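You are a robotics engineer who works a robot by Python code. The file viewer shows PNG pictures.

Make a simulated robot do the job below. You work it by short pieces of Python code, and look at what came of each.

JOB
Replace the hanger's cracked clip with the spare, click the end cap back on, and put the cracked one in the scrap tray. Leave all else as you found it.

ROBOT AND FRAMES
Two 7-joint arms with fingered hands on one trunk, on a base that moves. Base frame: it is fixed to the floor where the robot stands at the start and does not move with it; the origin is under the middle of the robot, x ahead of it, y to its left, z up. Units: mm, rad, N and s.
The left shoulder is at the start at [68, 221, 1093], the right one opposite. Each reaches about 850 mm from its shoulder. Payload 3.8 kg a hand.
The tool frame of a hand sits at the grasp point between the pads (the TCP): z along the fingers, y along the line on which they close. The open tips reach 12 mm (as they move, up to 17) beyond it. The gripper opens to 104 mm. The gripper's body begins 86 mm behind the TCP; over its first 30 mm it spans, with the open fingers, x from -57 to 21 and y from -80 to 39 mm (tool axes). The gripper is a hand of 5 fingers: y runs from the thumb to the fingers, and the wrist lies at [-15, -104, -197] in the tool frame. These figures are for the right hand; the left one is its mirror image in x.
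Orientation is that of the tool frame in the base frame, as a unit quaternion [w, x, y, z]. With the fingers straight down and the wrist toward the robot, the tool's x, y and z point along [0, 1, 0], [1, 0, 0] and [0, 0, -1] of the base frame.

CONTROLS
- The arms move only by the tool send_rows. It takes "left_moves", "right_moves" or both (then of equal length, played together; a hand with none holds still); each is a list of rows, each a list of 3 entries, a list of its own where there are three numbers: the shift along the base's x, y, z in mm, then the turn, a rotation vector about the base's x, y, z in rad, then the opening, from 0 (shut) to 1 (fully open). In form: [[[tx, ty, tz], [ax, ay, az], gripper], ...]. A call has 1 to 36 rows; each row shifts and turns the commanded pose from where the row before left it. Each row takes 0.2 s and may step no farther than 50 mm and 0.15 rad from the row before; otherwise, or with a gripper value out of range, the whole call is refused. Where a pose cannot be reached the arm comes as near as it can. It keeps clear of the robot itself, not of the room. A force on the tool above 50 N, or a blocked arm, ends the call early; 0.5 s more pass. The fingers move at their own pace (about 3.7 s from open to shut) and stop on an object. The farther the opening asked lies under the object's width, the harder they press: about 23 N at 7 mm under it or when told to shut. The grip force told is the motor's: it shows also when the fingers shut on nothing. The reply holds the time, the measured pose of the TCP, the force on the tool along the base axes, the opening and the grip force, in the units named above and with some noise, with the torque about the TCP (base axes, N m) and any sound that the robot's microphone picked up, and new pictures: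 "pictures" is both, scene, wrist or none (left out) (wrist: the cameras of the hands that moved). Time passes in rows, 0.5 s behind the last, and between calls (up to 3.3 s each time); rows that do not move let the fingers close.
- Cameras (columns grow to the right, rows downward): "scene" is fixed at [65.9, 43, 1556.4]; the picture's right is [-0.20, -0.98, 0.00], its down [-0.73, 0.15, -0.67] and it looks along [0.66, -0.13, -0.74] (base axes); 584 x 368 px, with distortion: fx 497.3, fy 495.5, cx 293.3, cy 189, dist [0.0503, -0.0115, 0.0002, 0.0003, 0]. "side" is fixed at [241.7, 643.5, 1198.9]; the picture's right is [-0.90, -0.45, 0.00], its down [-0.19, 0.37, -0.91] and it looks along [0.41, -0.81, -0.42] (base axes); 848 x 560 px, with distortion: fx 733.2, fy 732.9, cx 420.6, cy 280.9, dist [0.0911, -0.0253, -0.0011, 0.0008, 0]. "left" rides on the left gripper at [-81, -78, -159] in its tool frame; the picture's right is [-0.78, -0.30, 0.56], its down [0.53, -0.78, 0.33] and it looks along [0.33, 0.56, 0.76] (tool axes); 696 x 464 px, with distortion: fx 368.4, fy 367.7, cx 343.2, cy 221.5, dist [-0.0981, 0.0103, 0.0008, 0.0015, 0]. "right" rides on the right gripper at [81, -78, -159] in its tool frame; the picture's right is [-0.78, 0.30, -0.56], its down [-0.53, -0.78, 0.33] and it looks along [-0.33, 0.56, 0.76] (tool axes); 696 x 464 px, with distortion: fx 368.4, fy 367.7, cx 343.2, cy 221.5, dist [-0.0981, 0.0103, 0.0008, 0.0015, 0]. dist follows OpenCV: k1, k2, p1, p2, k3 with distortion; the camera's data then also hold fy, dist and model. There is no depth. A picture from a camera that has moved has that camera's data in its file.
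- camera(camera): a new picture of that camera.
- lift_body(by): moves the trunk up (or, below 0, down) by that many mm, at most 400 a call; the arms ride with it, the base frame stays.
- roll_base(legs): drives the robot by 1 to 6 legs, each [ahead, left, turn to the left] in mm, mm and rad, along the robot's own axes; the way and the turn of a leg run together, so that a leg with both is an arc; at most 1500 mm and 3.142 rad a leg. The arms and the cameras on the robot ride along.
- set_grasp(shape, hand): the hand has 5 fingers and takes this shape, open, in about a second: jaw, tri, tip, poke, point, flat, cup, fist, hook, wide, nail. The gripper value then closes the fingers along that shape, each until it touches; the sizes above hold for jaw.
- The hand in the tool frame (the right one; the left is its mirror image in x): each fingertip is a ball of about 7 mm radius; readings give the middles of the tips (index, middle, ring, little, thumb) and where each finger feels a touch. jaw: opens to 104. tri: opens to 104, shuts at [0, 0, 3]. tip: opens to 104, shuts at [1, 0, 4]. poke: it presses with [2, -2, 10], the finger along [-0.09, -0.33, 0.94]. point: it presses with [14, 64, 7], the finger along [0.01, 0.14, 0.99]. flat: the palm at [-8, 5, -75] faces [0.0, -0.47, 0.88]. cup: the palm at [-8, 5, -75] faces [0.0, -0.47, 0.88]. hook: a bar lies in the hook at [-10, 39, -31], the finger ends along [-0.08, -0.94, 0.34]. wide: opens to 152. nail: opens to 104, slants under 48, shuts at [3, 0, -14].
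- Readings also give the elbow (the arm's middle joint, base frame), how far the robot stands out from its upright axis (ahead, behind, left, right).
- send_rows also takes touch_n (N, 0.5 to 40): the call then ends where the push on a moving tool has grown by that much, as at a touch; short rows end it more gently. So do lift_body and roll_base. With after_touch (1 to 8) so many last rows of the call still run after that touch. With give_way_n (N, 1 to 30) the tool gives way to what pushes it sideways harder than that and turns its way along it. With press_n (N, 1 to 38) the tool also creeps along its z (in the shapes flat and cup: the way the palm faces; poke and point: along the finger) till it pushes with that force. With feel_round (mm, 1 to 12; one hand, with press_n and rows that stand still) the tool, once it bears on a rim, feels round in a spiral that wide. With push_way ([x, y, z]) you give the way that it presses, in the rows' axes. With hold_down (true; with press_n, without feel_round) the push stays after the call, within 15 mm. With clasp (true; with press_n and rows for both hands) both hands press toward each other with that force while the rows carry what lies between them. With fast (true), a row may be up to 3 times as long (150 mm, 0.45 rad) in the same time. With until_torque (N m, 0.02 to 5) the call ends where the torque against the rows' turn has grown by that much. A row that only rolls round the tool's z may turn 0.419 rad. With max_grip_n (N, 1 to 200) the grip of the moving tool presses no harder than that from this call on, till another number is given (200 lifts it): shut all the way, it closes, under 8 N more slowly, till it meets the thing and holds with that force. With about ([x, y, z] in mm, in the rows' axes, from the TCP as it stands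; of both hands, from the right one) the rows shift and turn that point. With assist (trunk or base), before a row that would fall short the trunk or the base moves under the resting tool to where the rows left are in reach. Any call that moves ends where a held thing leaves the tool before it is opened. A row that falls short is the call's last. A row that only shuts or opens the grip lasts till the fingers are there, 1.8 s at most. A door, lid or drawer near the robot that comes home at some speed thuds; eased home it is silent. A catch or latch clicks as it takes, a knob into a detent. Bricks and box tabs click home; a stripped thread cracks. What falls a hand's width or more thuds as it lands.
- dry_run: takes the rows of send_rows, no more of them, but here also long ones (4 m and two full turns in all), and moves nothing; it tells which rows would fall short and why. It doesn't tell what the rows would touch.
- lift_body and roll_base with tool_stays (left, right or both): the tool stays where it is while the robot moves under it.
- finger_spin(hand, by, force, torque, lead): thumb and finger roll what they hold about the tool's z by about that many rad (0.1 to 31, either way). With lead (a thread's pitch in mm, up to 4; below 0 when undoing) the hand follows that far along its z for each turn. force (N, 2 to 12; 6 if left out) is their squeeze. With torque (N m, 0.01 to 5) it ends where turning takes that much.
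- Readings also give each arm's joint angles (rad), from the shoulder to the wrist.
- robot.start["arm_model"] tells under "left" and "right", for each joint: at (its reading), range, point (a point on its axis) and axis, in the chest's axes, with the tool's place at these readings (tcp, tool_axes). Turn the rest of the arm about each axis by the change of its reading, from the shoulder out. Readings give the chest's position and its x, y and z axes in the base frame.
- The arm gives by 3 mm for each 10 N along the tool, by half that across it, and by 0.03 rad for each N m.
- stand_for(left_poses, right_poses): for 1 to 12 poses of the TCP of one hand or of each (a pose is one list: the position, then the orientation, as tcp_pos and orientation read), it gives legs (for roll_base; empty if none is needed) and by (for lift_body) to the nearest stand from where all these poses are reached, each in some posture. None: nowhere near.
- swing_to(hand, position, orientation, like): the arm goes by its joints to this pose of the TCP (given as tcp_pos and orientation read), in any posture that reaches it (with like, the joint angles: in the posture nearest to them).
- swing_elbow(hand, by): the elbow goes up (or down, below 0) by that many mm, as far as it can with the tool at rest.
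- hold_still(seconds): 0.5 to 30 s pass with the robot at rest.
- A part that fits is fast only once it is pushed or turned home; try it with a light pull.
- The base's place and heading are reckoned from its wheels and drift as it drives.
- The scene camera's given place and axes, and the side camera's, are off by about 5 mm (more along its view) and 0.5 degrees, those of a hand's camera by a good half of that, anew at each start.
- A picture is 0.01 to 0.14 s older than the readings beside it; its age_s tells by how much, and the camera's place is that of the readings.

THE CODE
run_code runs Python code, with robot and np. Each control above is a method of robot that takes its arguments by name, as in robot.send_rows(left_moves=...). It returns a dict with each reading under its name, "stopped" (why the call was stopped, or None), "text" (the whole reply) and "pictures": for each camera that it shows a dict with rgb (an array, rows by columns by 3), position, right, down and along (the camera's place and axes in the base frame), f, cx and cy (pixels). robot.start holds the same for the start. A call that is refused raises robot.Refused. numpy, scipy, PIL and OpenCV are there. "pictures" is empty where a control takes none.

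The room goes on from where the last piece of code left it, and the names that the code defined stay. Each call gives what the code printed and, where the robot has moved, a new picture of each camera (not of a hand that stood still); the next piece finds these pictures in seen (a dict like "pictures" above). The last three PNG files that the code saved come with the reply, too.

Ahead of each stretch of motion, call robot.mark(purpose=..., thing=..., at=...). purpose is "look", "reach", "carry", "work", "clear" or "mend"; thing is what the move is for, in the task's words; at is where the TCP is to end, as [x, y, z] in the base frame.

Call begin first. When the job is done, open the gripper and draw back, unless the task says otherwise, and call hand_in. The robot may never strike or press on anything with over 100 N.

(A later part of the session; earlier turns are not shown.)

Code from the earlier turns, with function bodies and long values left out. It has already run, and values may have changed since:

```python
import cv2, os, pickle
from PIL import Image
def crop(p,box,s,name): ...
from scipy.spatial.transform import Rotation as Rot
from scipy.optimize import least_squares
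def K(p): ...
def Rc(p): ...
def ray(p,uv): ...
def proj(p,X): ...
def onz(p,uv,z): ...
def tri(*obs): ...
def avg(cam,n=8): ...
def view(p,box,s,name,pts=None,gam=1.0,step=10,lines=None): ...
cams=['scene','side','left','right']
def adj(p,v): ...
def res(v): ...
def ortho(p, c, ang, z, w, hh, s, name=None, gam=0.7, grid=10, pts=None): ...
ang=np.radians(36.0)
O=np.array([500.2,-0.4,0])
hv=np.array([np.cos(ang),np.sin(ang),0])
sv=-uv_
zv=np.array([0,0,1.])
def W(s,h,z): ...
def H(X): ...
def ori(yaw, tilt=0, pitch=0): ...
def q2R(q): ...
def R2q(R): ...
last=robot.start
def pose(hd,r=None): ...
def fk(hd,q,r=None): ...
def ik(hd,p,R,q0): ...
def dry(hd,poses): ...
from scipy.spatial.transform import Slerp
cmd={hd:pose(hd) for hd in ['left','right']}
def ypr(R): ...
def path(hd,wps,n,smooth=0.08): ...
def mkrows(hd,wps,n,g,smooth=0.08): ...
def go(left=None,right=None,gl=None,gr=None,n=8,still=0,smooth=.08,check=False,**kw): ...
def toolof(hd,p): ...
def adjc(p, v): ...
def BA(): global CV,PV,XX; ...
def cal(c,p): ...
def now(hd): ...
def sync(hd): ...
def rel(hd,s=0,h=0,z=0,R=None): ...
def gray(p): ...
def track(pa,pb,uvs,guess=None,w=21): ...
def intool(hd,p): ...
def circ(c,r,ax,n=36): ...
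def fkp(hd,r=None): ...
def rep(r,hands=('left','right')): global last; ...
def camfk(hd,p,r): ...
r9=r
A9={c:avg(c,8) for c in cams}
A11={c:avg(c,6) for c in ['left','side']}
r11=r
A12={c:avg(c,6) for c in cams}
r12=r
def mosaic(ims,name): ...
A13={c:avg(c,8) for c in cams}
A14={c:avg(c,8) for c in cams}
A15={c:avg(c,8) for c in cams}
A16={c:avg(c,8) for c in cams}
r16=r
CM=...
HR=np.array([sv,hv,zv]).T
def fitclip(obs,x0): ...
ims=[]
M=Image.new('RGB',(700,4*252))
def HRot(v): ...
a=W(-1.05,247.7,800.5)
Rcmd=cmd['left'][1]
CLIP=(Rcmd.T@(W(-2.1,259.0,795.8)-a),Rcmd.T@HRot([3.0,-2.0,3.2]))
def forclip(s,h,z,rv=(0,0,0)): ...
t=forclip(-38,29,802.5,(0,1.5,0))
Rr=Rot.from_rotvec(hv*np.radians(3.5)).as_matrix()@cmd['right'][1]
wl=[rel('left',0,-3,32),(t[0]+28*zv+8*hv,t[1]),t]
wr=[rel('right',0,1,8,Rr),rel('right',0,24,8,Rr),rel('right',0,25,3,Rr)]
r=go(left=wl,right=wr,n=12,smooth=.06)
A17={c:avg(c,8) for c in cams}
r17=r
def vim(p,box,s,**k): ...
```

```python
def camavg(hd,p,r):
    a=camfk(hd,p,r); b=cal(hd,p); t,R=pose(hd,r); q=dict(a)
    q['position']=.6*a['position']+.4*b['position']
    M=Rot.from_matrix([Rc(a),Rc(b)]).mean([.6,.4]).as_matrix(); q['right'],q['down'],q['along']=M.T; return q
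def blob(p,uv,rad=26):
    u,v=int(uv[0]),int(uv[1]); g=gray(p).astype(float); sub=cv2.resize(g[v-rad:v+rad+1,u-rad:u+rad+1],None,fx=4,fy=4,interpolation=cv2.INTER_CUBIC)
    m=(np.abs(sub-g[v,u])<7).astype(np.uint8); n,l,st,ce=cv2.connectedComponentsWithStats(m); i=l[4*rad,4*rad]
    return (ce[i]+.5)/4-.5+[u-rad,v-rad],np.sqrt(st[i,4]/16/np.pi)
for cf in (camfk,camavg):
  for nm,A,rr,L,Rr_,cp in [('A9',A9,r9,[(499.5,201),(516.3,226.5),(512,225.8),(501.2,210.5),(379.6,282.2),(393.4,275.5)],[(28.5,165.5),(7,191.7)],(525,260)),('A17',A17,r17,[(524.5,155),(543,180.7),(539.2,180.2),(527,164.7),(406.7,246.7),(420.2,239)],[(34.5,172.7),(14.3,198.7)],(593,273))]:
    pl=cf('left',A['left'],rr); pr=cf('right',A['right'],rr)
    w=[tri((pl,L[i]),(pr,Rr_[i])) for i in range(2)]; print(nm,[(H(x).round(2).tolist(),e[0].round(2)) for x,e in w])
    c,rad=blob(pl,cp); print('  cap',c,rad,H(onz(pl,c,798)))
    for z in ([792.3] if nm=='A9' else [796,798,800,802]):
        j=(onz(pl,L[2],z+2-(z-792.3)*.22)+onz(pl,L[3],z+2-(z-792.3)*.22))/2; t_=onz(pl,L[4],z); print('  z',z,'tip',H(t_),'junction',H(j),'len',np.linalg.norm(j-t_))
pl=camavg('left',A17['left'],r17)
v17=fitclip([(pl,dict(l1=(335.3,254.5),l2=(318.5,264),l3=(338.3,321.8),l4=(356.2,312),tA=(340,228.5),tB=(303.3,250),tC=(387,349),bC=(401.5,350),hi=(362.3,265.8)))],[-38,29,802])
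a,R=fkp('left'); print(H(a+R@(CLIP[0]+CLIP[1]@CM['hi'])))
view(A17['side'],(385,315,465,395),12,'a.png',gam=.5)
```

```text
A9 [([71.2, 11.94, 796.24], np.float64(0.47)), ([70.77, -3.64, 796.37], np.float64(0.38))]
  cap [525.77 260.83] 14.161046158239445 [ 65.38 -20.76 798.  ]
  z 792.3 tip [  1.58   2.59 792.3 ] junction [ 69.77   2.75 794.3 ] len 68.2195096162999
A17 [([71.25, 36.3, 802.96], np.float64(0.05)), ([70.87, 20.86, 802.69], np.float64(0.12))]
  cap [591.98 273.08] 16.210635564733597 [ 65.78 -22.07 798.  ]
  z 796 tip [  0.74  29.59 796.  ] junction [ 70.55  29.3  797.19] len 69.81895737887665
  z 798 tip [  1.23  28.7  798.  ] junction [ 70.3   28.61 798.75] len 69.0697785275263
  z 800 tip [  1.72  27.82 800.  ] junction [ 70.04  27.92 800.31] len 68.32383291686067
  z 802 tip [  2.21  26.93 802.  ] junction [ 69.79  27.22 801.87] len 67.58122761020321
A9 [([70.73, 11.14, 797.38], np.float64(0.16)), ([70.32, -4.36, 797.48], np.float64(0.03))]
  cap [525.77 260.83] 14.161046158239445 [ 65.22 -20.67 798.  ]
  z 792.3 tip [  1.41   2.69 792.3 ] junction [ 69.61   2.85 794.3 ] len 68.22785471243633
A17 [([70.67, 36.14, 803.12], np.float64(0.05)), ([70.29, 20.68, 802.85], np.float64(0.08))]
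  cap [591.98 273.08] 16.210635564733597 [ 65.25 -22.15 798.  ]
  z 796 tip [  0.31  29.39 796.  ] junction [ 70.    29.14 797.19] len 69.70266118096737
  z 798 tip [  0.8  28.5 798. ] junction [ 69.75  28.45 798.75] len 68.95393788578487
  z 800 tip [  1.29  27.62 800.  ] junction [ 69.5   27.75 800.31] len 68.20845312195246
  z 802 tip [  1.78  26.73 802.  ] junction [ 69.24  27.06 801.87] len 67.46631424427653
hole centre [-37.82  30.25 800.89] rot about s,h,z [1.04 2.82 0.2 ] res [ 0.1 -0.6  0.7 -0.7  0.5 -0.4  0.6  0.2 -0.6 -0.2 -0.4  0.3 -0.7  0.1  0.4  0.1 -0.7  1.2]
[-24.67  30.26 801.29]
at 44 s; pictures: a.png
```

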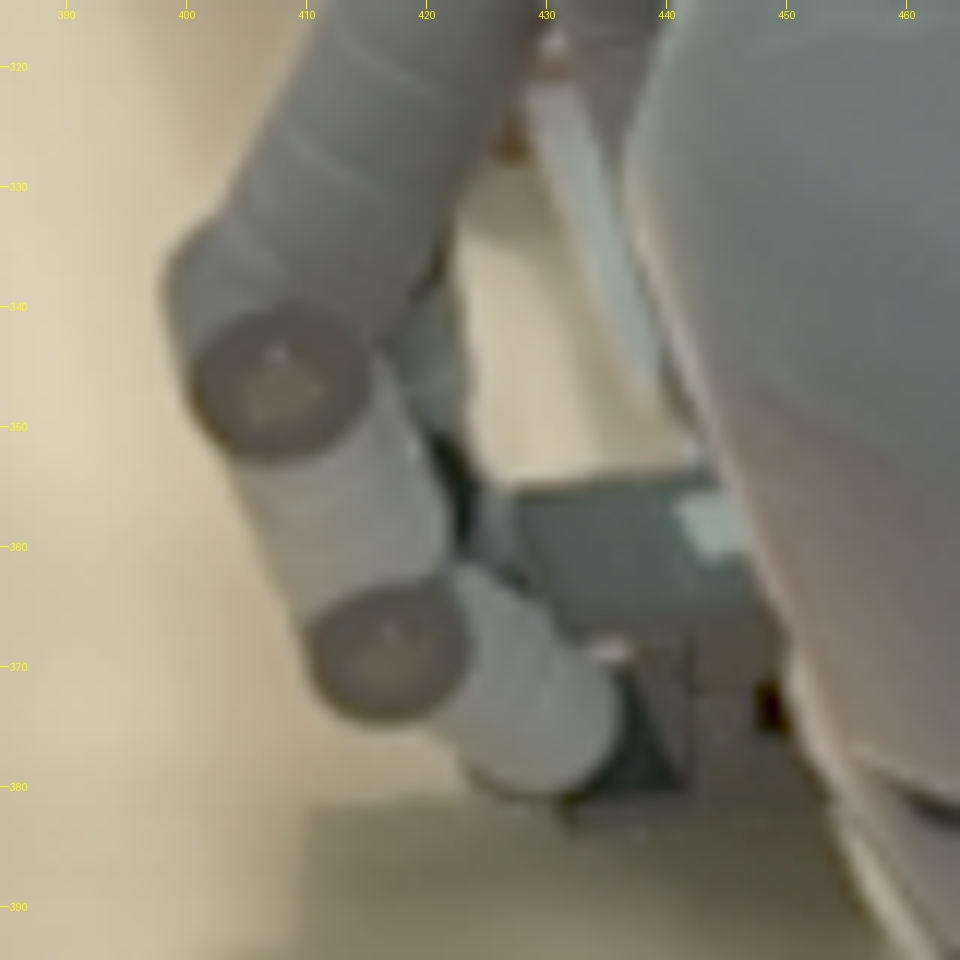

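```python
pl=camfk('left',A17['left'],r17); psd=cal('side',A17['side'])
X,e=tri((pl,(406.7,246.7)),(psd,(442.3,352.2))); print('pin',H(X),e)
CM['he']=(-12.4,5.5,0)
v=fitclip([(pl,dict(l1=(335.3,254.5),l2=(318.5,264),l3=(338.3,321.8),l4=(356.2,312),tA=(340,228.5),tB=(303.3,250),tC=(387,349),bC=(401.5,350),hi=(362.3,265.8))),(psd,dict(tA=(426.5,355),l1=(440.8,355.7),l2=(443,361.2),he=(447.3,373.6)))],[-38,29,802])
print(H(W(*v[:3])+HRot(v[3:])@CM['hi']))
for nm,a,b in [('l1',(335.3,254.5),(440.8,355.7)),('l2',(318.5,264),(443,361.2))]:
    X,e=tri((pl,a),(psd,b)); print(nm,H(X),e)
```

```text
pin [  1.42  29.2  798.15] [0.55 0.55]
hole centre [-36.66  29.54 802.7 ] rot about s,h,z [0.06 3.03 0.64] res [ 0.  -0.8  0.5 -0.7  0.3 -0.3  0.5  0.1 -0.6 -0.5 -0.6  0.4 -0.4  0.2  1.   0.9 -0.6  1.2  0.5 -0.4 -0.8  0.8 -0.9  0.1 -0.4 -0.1]
[-24.28  29.68 802.05]
l1 [-30.76  37.83 813.71] [0.05 0.05]
l2 [-41.82  37.91 813.85] [0.28 0.28]
at 44 s; pictures: none, as the robot has not moved
```

```python
S17=avg('side',24); psd=cal('side',S17)
X,e=tri((pl,(527,164.7)),(psd,(428.3,321.8))); print('junction far',H(X),e)
X,e=tri((pl,(422.3,226.5)),(psd,(437.7,346.3))); print('taper far',H(X),e)
def barlines(tip,junc):
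    ax=(junc-tip)/np.linalg.norm(junc-tip); b=np.cross(zv,ax); b/=np.linalg.norm(b); c=np.cross(ax,b)
    f=lambda x,y,z: tip+x*ax+y*b+z*c
    return [[f(68.2,5,2),f(12,5,2),f(8,2.7,2),f(8,-2.7,2),f(12,-5,2),f(68.2,-5,2),f(68.2,5,2)],[f(68.2,5,-2),f(12,5,-2),f(8,2.7,-2)],[f(8,0,0),f(0,0,0)]]
ims=[vim(psd,(420,312,455,367),15,gam=.7,step=5)]
for z in (798,800):
    j=(onz(pl,L[2],z+2-(z-792.3)*.22)+onz(pl,L[3],z+2-(z-792.3)*.22))/2-2*zv; t_=onz(pl,L[4],z)
    ims.append(vim(psd,(420,312,455,367),15,gam=.7,step=5,lines=barlines(t_,j)))
mosaic(ims,'a.png')
p11=camfk('left',A11['left'],r11); s11=cal('side',A11['side'])
print(H(onz(p11,(297,299.3),792.3)),[H(onz(s11,(465.8,352.7),z)) for z in (790,791,792,793)])
print(fitclip([(p11,dict(l1=(336,251.7),l2=(320,260),l3=(339,316),l4=(356.7,307),tA=(341,225),tB=(304,244.5),tC=(387.7,344.5),bC=(401.5,347))),(s11,dict(l1=(452,326.5),l2=(454,331.3)))],[38,4,793]))
print([H(tri((p11,a),(s11,b))[0]) for a,b in [((336,251.7),(452,326.5)),((320,260),(454,331.3))]])
```

```text
junction far [ 70.05  33.   799.69] [0.04 0.04]
taper far [ 13.2   32.93 799.51] [0.39 0.39]
[  5.79   5.21 792.3 ] [array([ 10.38,   1.57, 790.  ]), array([  8.72,   1.98, 791.  ]), array([  7.06,   2.38, 792.  ]), array([  5.4 ,   2.78, 793.  ])]
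hole centre [ 38.44   3.11 794.75] rot about s,h,z [ 2.98  1.45 -1.56] res [ 0.6 -1.6  0.  -0.7  0.2  0.8  0.9  0.7 -0.  -0.  -0.4  2.  -0.7 -0.2 -0.3 -0.  -0.9 -0.1 -1.3 -0.7]
[ 38.44   3.11 794.75   2.98   1.45  -1.56]
[array([ 43.61,  10.63, 805.76]), array([ 33.18,  10.97, 805.52])]
at 44 s; pictures: a.png
```

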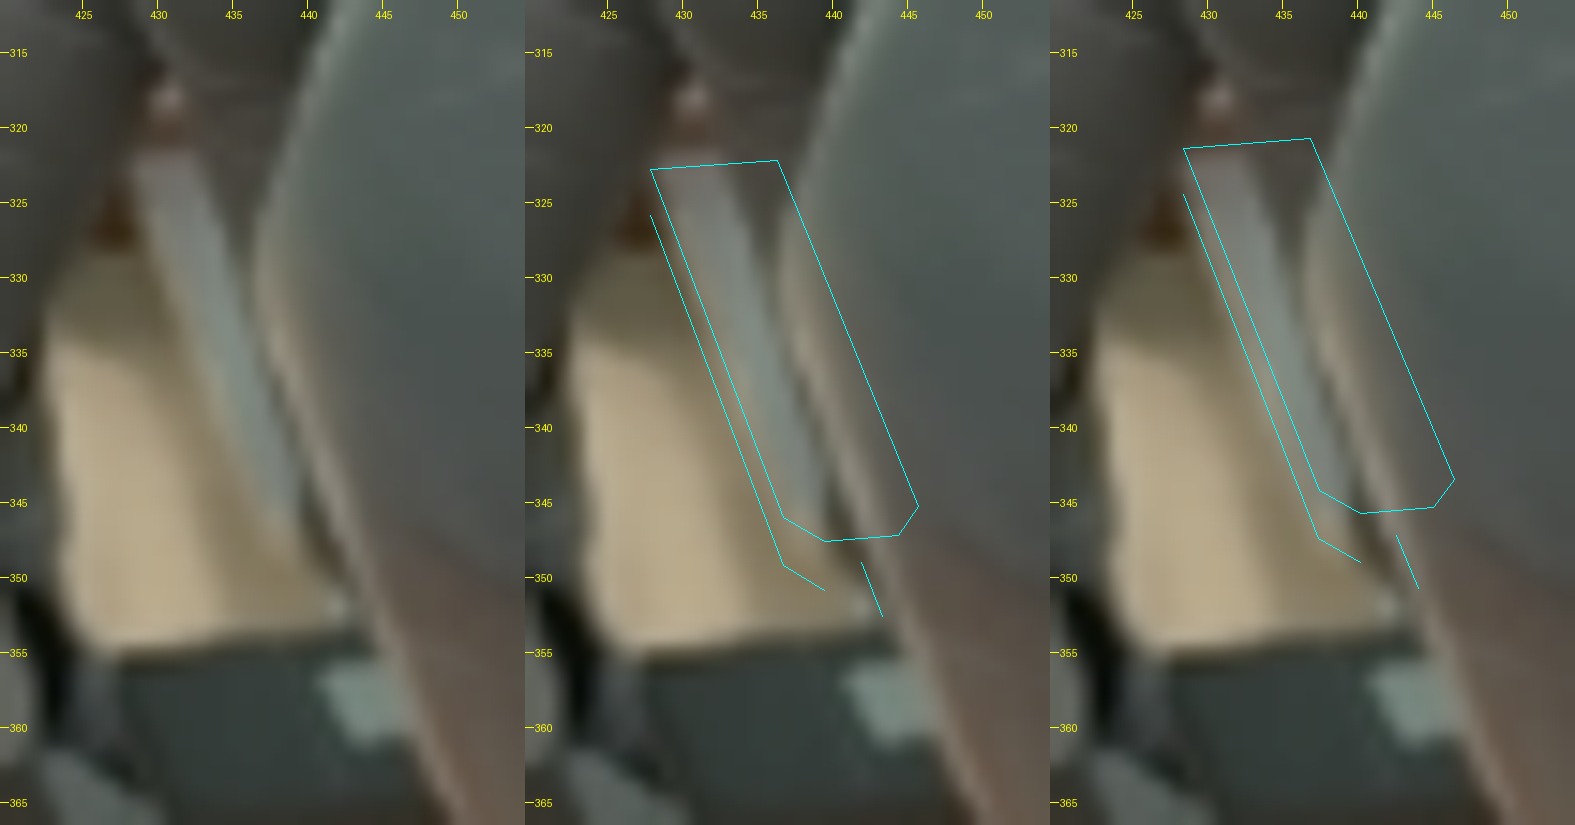

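```python
hh=H(onz(pl,(362.3,265.8),802.3)); pp=H(onz(pl,(406.7,246.7),798.8)); print(hh,pp)
robot.mark(purpose='work',thing='spare clip (slide onto the bar)',at=W(39,17,803).round().tolist())
r=go(left=[rel('left',20,pp[1]-hh[1]+0.3,-3.6)],n=5,still=1)
A18={c:avg(c,10) for c in ['left','side','right']}; r18=r
view(A18['left'],(330,215,430,305),10,'a.png',gam=.6,step=5)
view(A18['side'],(400,305,470,385),12,'b.png',gam=.5,step=5)
```

```text
[-23.6   29.98 802.3 ] [  1.43  28.35 798.8 ]
t 45.2 stopped None chest [29.7, -1.1, 1099.8]
left read [-17.34  15.94 802.9 ] fk [-16.6   16.03 801.96] cmd [-17.26  16.59 804.14] ypr [37.31 -1.27  2.57] F(s,h,z) [ 0.28  0.04 -0.9 ] open 58.5 gf 10.2
  tips tool [[-9.5, 35.9, 3.9], [8.9, 34.1, 4.5], [-0.3, -38.8, 2.9]]  H [[-7.8, 51.9, 796.6], [-26.1, 49.7, 795.7], [-15.4, -22.8, 800.9]]
right read [227.51  29.02 797.7 ] fk [228.29  28.62 797.89] cmd [227.5  29.1 799.9] ypr [28.89 15.64  0.42] F(s,h,z) [ 0.05  0.58 -1.1 ] open 22.2 gf 23.3
  tips tool [[8.4, 19.4, 4.1], [-10.2, 19.4, 2.4], [0.1, -14.8, 2.1]]  H [[221.5, 49.0, 796.0], [239.8, 46.7, 792.7], [225.8, 14.0, 796.0]]
  * left_touch [[-9.1, 33.7, -1.6], [5.7, 33.1, 9.5], None, None, [0.1, -34.5, 0.0]]
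  * right_touch [[9.1, 14.9, 2.9], [-9.7, 13.5, 3.3], None, None, [0.4, -9.9, 2.4]]
at 45 s; pictures: scene, left, side, a.png, b.png
```

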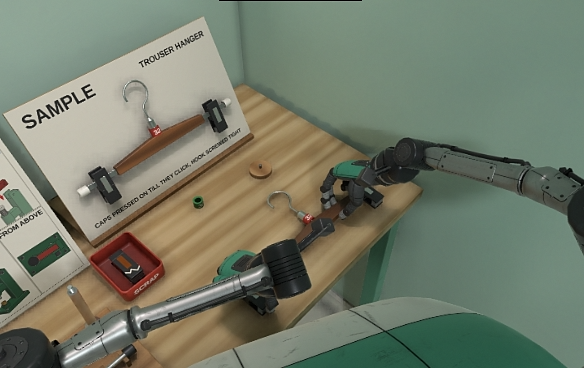

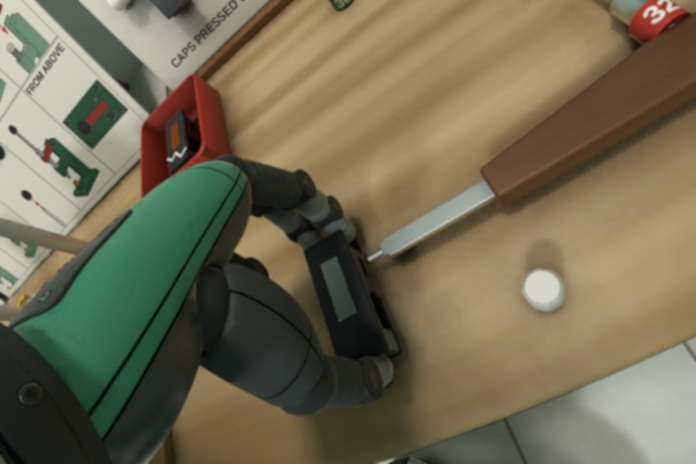

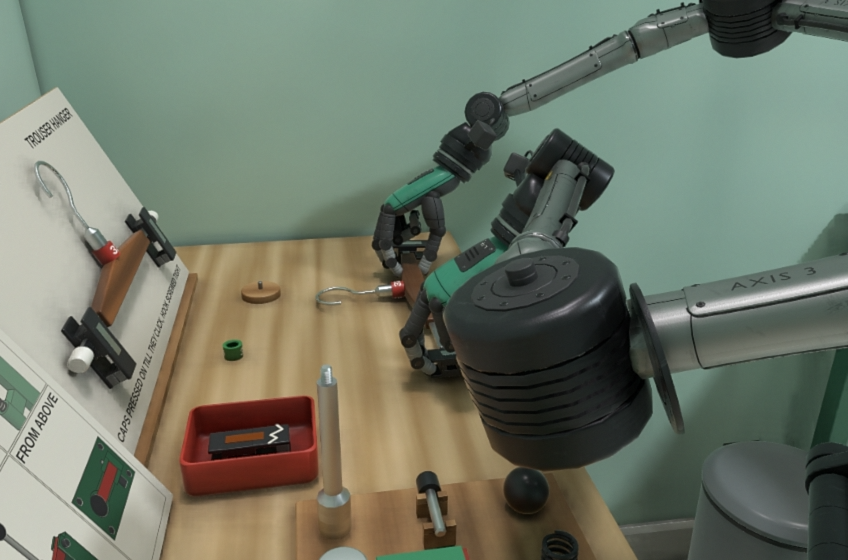

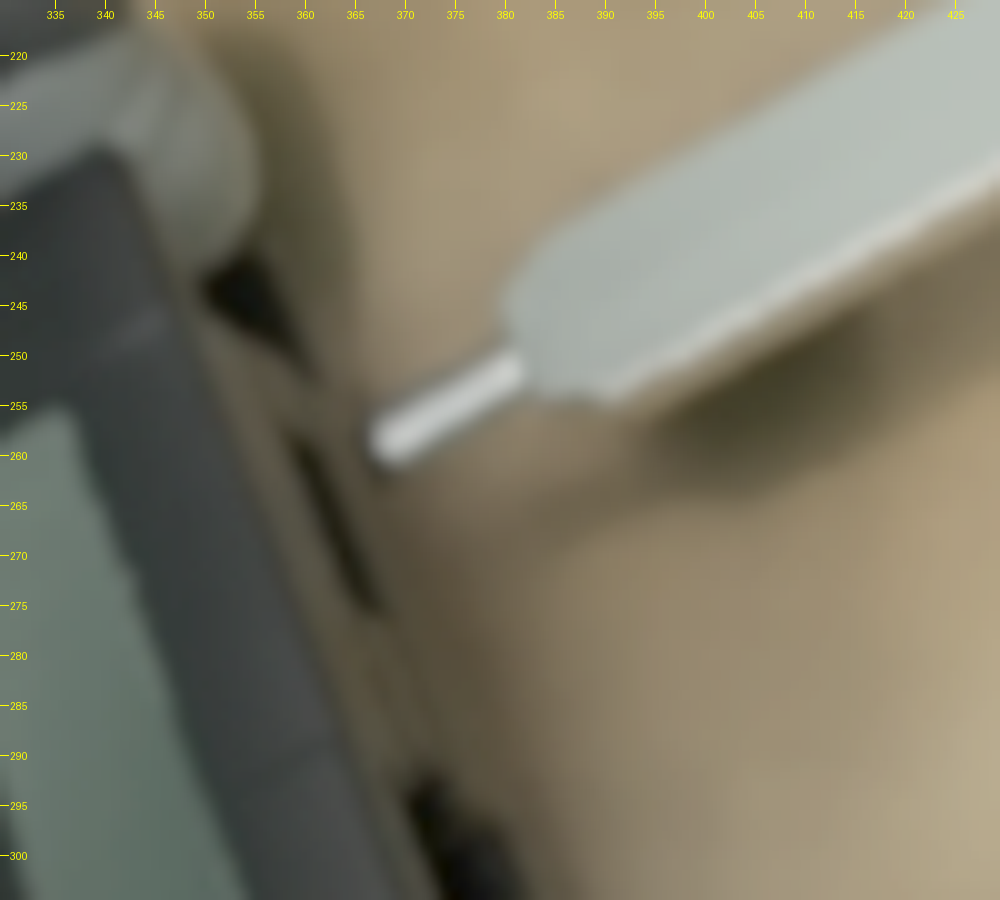

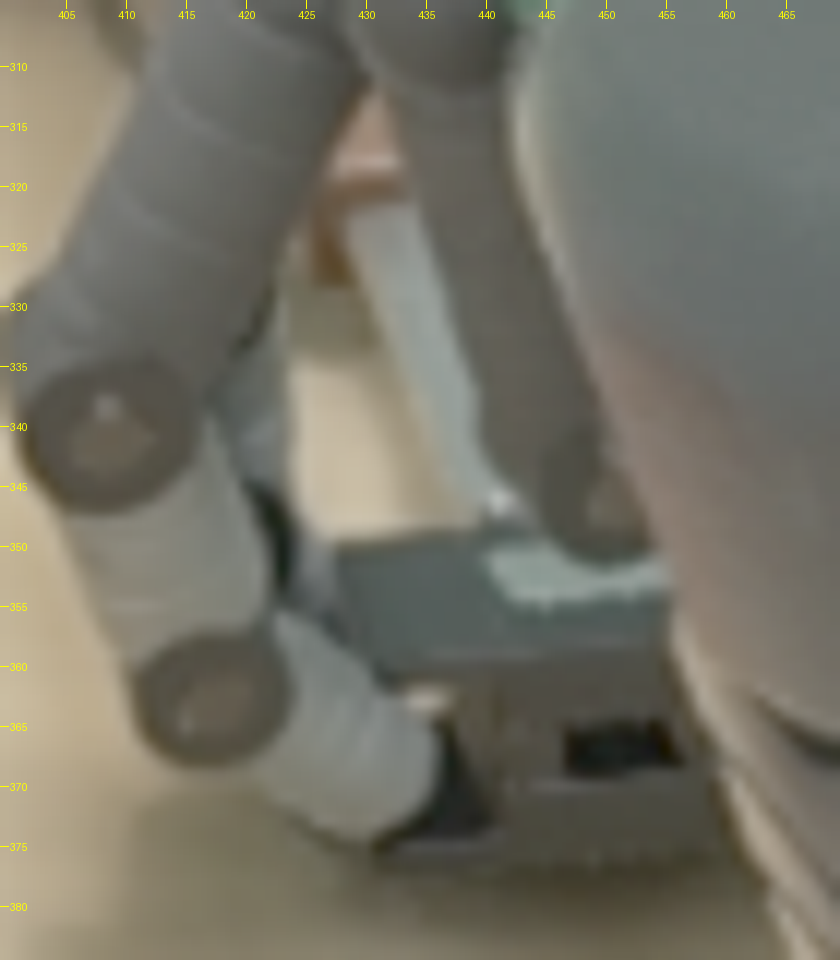

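```python
pl=camfk('left',A18['left'],r18); psd=cal('side',A18['side'])
print([H(tri((pl,a),(psd,b))[0]) for a,b in [((335.5,254.7),(439.8,350)),((318.7,264.2),(442,355.2))]], H(onz(pl,(362.7,266.5),797.5)),H(onz(pl,(368.3,258.6),798.6)))
r=go(left=[rel('left',1.5,1.5,0.8),rel('left',22,1.6,0.5)],n=9,smooth=0,touch_n=2.0)
A19={c:avg(c,6) for c in ['left','side']}; r19=r
view(A19['left'],(290,195,470,345),6,'a.png',gam=.6)
view(A19['side'],(400,305,470,385),12,'b.png',gam=.5,step=5)
```

```text
[array([-11.  ,  34.84, 808.72]), array([-22.03,  34.83, 808.93])] [ -3.79  26.37 797.5 ] [  1.16  28.16 798.6 ]
t 47.5 stopped None chest [29.7, -1.0, 1099.8]
left read [  5.27  17.8  802.8 ] fk [  4.85  18.26 803.3 ] cmd [  4.74  18.19 804.64] ypr [37.31 -1.27  2.57] F(s,h,z) [-0.15  0.98  0.2 ] open 58.3 gf 10.1
  tips tool [[-9.5, 35.9, 3.9], [8.9, 34.1, 4.5], [-0.5, -39.3, 2.8]]  H [[13.7, 54.2, 798.0], [-4.7, 51.9, 797.1], [6.2, -21.1, 802.3]]
right read [227.34  29.13 797.7 ] fk [228.17  28.61 797.86] cmd [227.5  29.1 799.9] ypr [28.77 15.58  0.54] F(s,h,z) [-0.13 -0.52 -1.1 ] open 22.4 gf 23.2
  tips tool [[8.4, 19.4, 4.1], [-10.2, 19.4, 2.4], [0.1, -14.8, 2.1]]  H [[221.4, 49.0, 796.0], [239.7, 46.7, 792.6], [225.7, 14.0, 796.0]]
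  * left_touch [[-9.3, 32.9, -1.7], [5.1, 33.4, 9.8], None, None, [-1.4, -35.6, -0.7]]
  * right_touch [[8.0, 14.6, 3.3], [-9.6, 14.1, 3.1], None, None, [-0.6, -11.1, 1.7]]
at 48 s; pictures: scene, left, side, a.png, b.png
```

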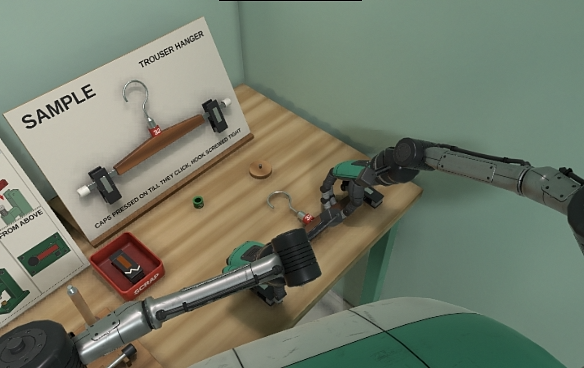

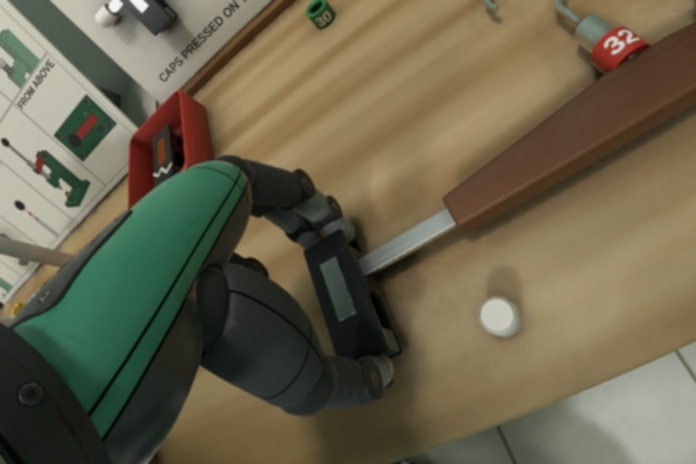

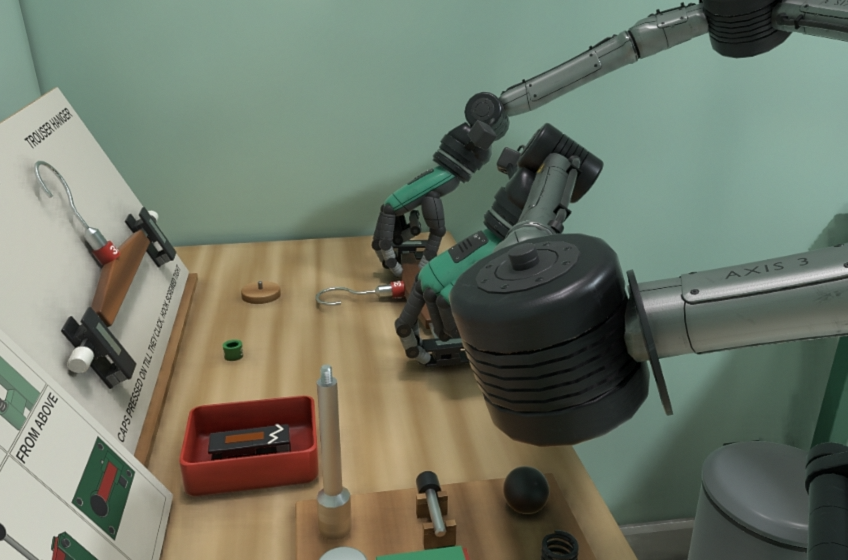

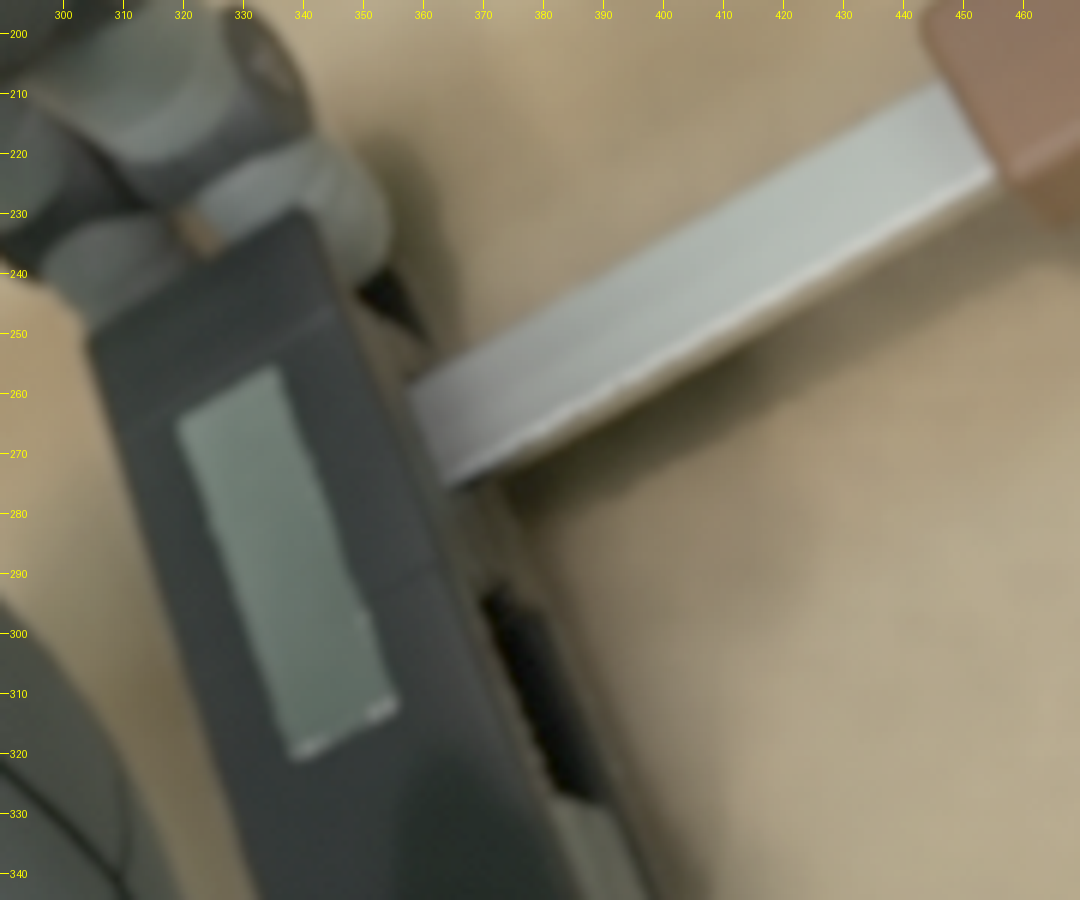

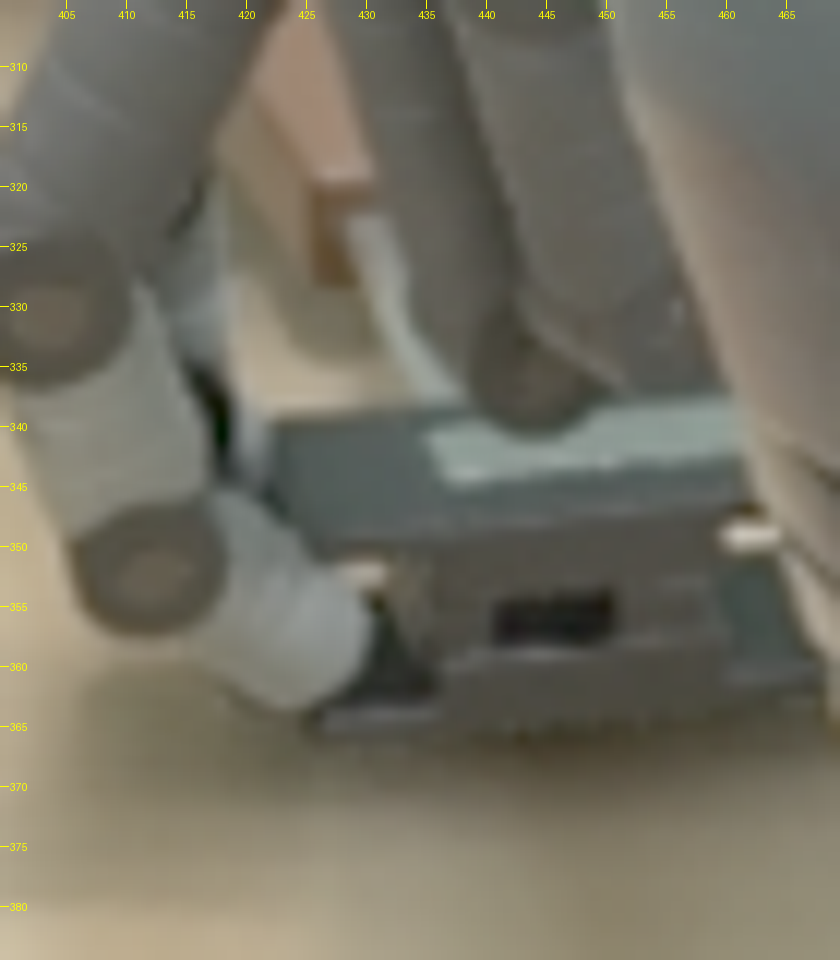

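```python
r=go(left=[rel('left',34,0,-0.9)],n=8,touch_n=4)
if r['stopped'] is None:
    robot.mark(purpose='carry',thing='hanger with the spare clip, down on the table',at=W(39,18,799).round().tolist())
    r=go(left=[rel('left',0,0,-4.5)],right=[rel('right',0,0,-1.5,ori(28.7,12.3))],n=3,still=2)
A20={c:avg(c,6) for c in cams}; r20=r
pl=camfk('left',A20['left'],r20)
ortho(pl,O,ang,802.5,(-15,115),(-50,70),8,'a.png',grid=5)
view(A20['side'],(390,295,480,375),11,'b.png',gam=.5,step=5)
```

```text
t 49.5 stopped None chest [29.9, -1.1, 1099.4]
left read [ 39.9   20.21 804.1 ] fk [ 39.42  18.86 802.68] cmd [ 38.74  18.19 803.74] ypr [37.31 -1.27  2.57] F(s,h,z) [-0.08  0.06 -1.  ] open 57.9 gf 10.5
  tips tool [[-9.5, 35.9, 3.9], [8.9, 34.1, 4.5], [-0.5, -39.3, 2.8]]  H [[48.2, 54.8, 797.4], [29.8, 52.5, 796.5], [40.9, -20.5, 801.6]]
right read [227.37  29.   797.8 ] fk [228.54  28.39 797.98] cmd [227.5  29.1 799.9] ypr [28.89 15.64  0.42] F(s,h,z) [-0.26 -0.18 -0.8 ] open 22.5 gf 22.7
  tips tool [[8.4, 19.4, 4.1], [-10.2, 19.4, 2.4], [0.1, -14.8, 2.1]]  H [[221.8, 48.8, 796.1], [240.0, 46.5, 792.8], [226.1, 13.8, 796.1]]
  * left_touch [[-9.3, 33.1, -2.5], [4.9, 32.9, 10.6], None, None, [-1.3, -35.3, 0.5]]
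  * right_touch [[8.2, 14.8, 3.2], [-10.1, 13.7, 3.1], None, None, [0.2, -10.5, 2.4]]
t 50.9 stopped None chest [29.5, -1.1, 1100.2]
left read [ 38.23  18.08 798.5 ] fk [ 39.08  18.18 798.2 ] cmd [ 38.74  18.19 799.24] ypr [37.31 -1.27  2.57] F(s,h,z) [-0.09  0.   -0.74] open 57.9 gf 10.0
  tips tool [[-9.5, 35.9, 3.9], [8.9, 34.1, 4.5], [-0.2, -38.7, 2.8]]  H [[47.9, 54.1, 792.9], [29.6, 51.9, 792.0], [40.1, -20.6, 797.1]]
right read [228.95  28.96 796.7 ] fk [229.48  27.69 796.31] cmd [227.5  29.1 798.4] ypr [29.06 12.39  0.23] F(s,h,z) [ 0.03  0.2  -0.37] open 22.5 gf 22.7
  tips tool [[8.4, 19.4, 4.1], [-10.2, 19.4, 2.4], [0.1, -14.8, 2.1]]  H [[222.8, 48.0, 794.0], [241.2, 45.8, 791.7], [227.1, 13.1, 794.3]]
  * left_touch [[-9.3, 32.6, -2.3], [5.6, 33.9, 9.1], None, None, [0.6, -35.2, -0.5]]
  * right_touch [[8.8, 15.0, 3.2], [-9.3, 14.4, 3.0], None, None, [0.3, -9.9, 2.1]]
at 51 s; pictures: scene, right, left, side, a.png, b.png
```

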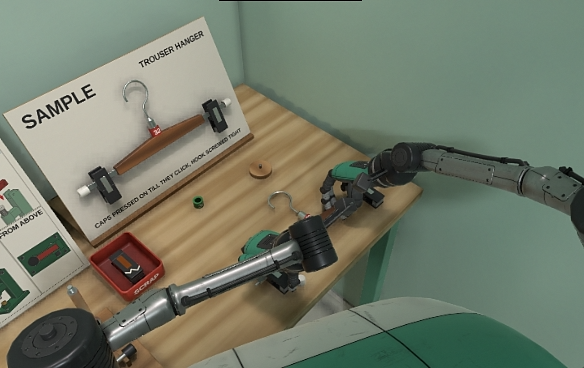

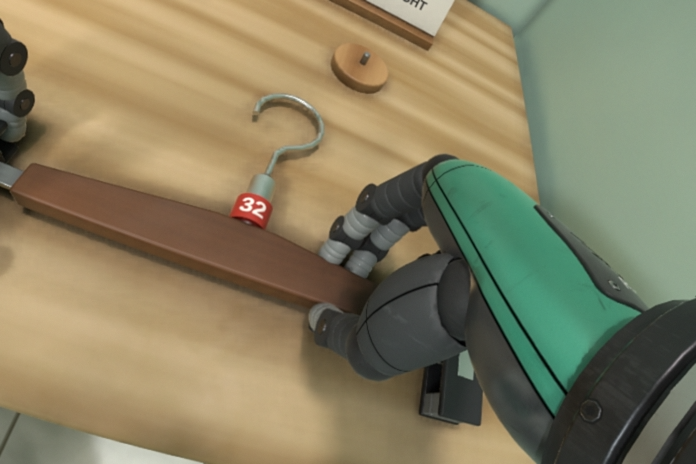

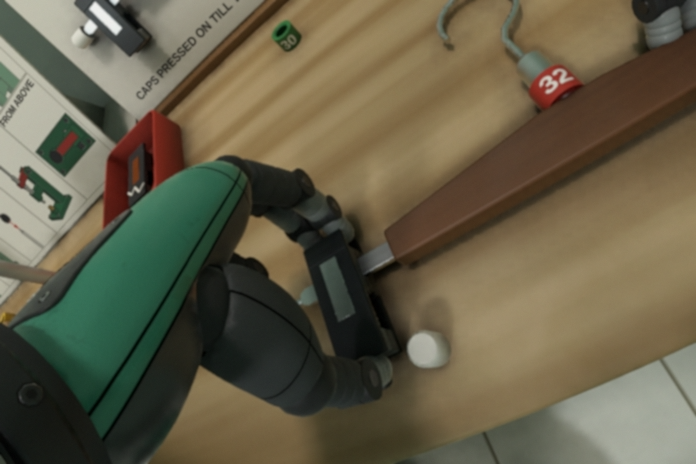

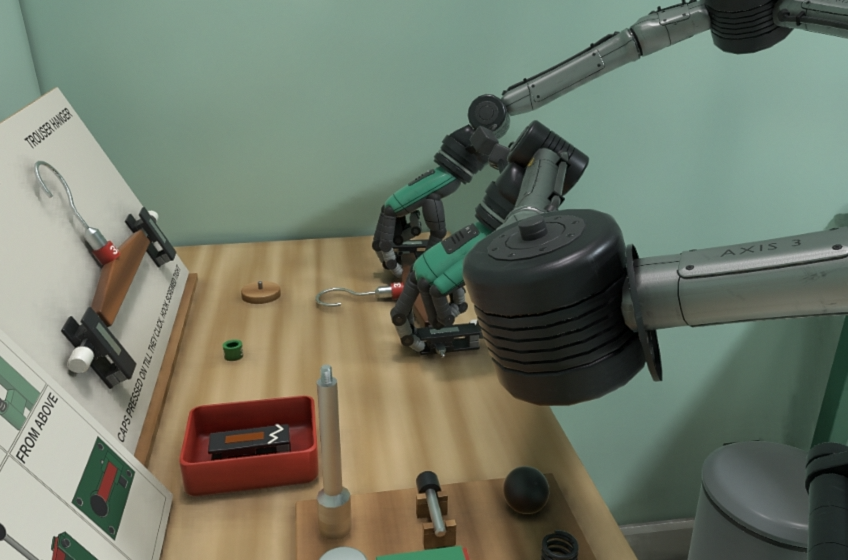

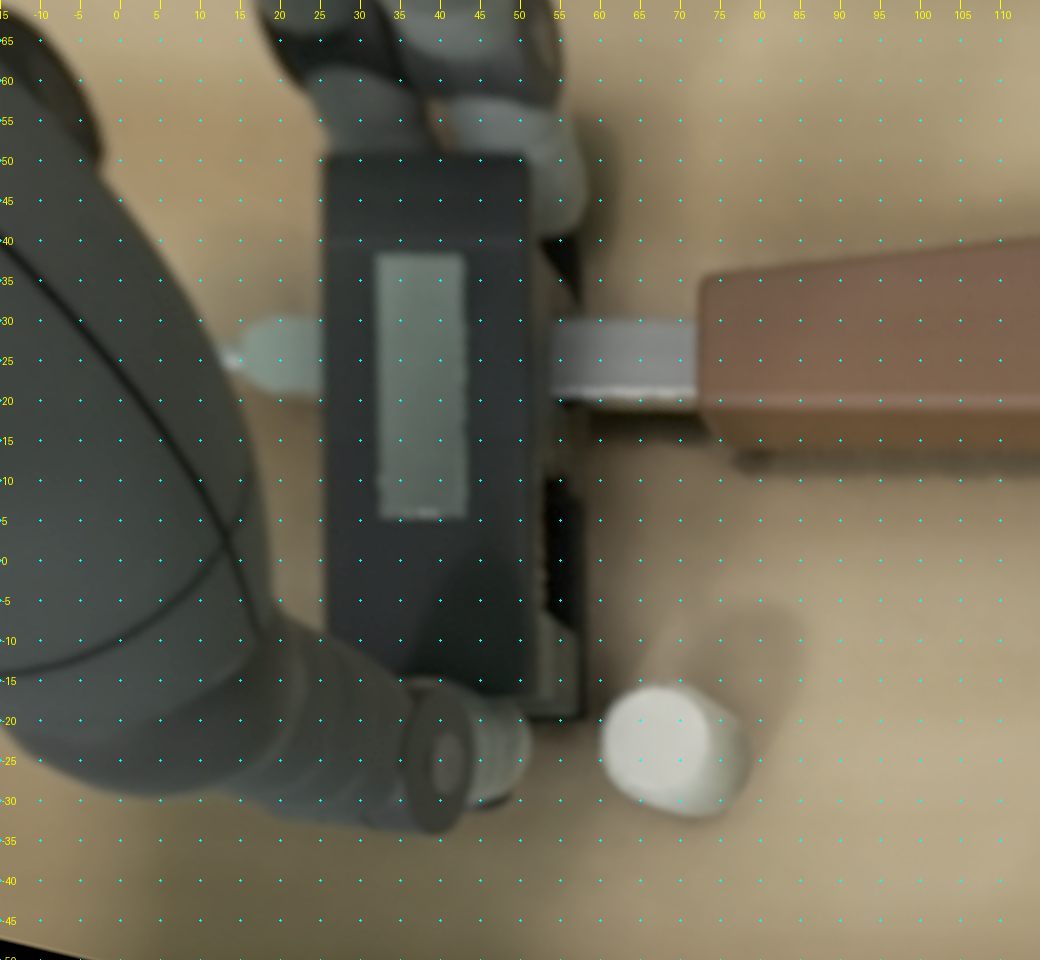

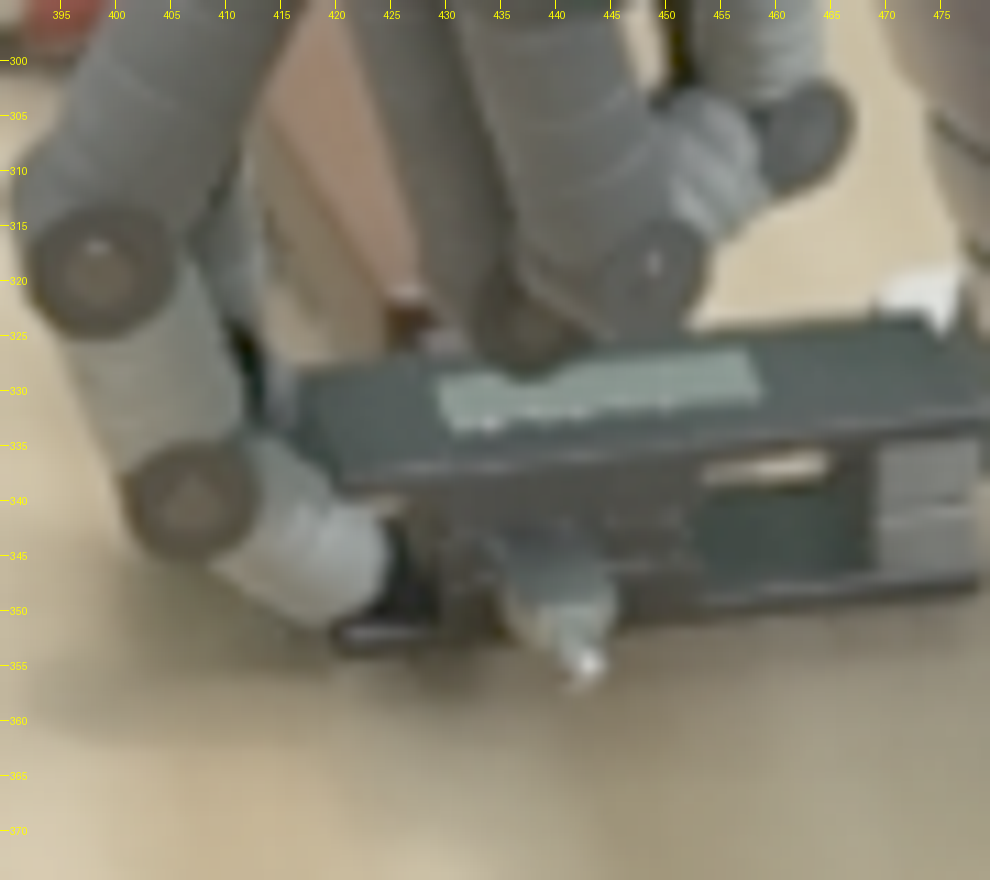

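```python
sd=cal('side',A20['side'])
print('ball',H(onz(sd,(526,489),815)),'spring',H(onz(sd,(560,540),825)),'bolt',H(onz(sd,(428,482),820)),'board',H(onz(sd,(297,500),797)),H(onz(sd,(558,473),797)))
pl=camfk('left',A20['left'],r20); c,rad=blob(pl,(421,347)); print('cap',c,H(onz(pl,c,798)))
def capori(alpha,roll,yaw=36): return ori(yaw,-(90-alpha))@Rot.from_euler('z',roll,degrees=True).as_matrix()
def ikpath(hd,wps,q):
    p0,R0_=wps[0]
    for p,R in wps[1:]:
        sl=Slerp([0,1],Rot.from_matrix([R0_,R]))
        for t in np.linspace(0,1,8)[1:]: q,e,el=ik(hd,p0+(p-p0)*t,sl(t).as_matrix(),q)
        print('  ',q,round(e,2),'elbow',el,'wrist',H(fk(hd,q)[2][5])); p0,R0_=p,R
pick=(W(65,-22.5,794.5),ori(8,0))
for roll in (-30,0,30):
    ins=(W(-25,28,850),capori(10,roll)); print('roll',roll,'y axis',HR.T@ins[1][:,1])
    wps=[cmd['left'],(W(45,10,835),ori(30,0)),pick,(W(55,-20,850),ori(12,-10)),ins]
    ikpath('left',wps,np.array(last['left_joint angles'])); dry('left',wps[1:])
ikpath('right',[cmd['right'],(W(115,31,796.5),ori(43.3,5)),(W(118,31,834),ori(43.3,15))],np.array(last['right_joint angles']))
```

```text
ball [-239.82   11.19  815.  ] spring [-303.79    7.36  825.  ] bolt [-226.05   85.58  820.  ] board [-202.81  186.54  797.  ] [-204.9  -28.1  797. ]
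cap [423.32 348.34] [ 66.25 -22.07 798.  ]
roll -30 y axis [-0.09  0.87 -0.49]
   [ 1.51  0.19 -1.46  1.61  0.68 -1.83  1.81] 0.0 elbow [-288.16   24.98 1017.97] wrist [  19.3   -92.26 1032.21]
   [ 1.48  0.22 -1.55  1.67  0.63 -1.57  1.6 ] 0.0 elbow [-297.52   26.61 1006.68] wrist [   2.86 -107.67  991.72]
   [ 1.49  0.35 -1.44  1.85  0.66 -1.58  1.7 ] 0.0 elbow [-329.26   44.2  1015.5 ] wrist [ -32.12  -95.47 1041.64]
   [ 0.65  0.86 -1.04  2.28 -0.13 -0.99  3.  ] 0.0 elbow [-536.74  -14.74  910.09] wrist [-212.3   -69.92  923.02]
every row is in reach
left fingertips at the last pose, as now bent (base frame): [[539.0, 55.0, 840.0], [529.0, 51.0, 825.0], [456.0, 81.0, 842.0], [446.0, 82.0, 834.0], [485.0, 11.0, 869.0]]
roll 0 y axis [0. 1. 0.]
   [ 1.51  0.19 -1.46  1.61  0.68 -1.83  1.81] 0.0 elbow [-288.16   24.98 1017.97] wrist [  19.3   -92.26 1032.21]
   [ 1.48  0.22 -1.55  1.67  0.63 -1.57  1.6 ] 0.0 elbow [-297.52   26.61 1006.68] wrist [   2.86 -107.67  991.72]
   [ 1.49  0.35 -1.44  1.85  0.66 -1.58  1.7 ] 0.0 elbow [-329.26   44.2  1015.5 ] wrist [ -32.12  -95.47 1041.64]
   [ 0.65  0.89 -1.18  2.19 -0.71 -0.9   3.  ] 0.0 elbow [-542.92  -16.84  911.39] wrist [-221.71  -76.5   869.61]
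every row is in reach
left fingertips at the last pose, as now bent (base frame): [[541.0, 52.0, 858.0], [538.0, 54.0, 841.0], [465.0, 89.0, 837.0], [460.0, 93.0, 826.0], [479.0, 11.0, 850.0]]
roll 30 y axis [0.09 0.87 0.49]
   [ 1.51  0.19 -1.46  1.61  0.68 -1.83  1.81] 0.0 elbow [-288.16   24.98 1017.97] wrist [  19.3   -92.26 1032.21]
   [ 1.48  0.22 -1.55  1.67  0.63 -1.57  1.6 ] 0.0 elbow [-297.52   26.61 1006.68] wrist [   2.86 -107.67  991.72]
   [ 1.49  0.35 -1.44  1.85  0.66 -1.58  1.7 ] 0.0 elbow [-329.26   44.2  1015.5 ] wrist [ -32.12  -95.47 1041.64]
   [ 0.35  0.78 -0.9   2.04 -1.4  -0.62  3.  ] 0.02 elbow [-555.19  -67.4   873.62] wrist [-230.44  -55.09  820.14]
every row is in reach
left fingertips at the last pose, as now bent (base frame): [[535.0, 45.0, 875.0], [540.0, 52.0, 859.0], [476.0, 96.0, 838.0], [476.0, 104.0, 828.0], [481.0, 16.0, 830.0]]
   [-1.08  2.57  0.87  1.56  1.94 -0.4   0.03] 0.0 elbow [ 187.13 -357.87 1146.73] wrist [160.17 -68.53 991.69]
   [-1.15  2.48  1.05  1.47  2.21 -0.59 -0.22] 0.0 elbow [ 197.24 -374.91 1130.16] wrist [ 196.31  -64.29 1020.63]
at 51 s; pictures: scene, side
```

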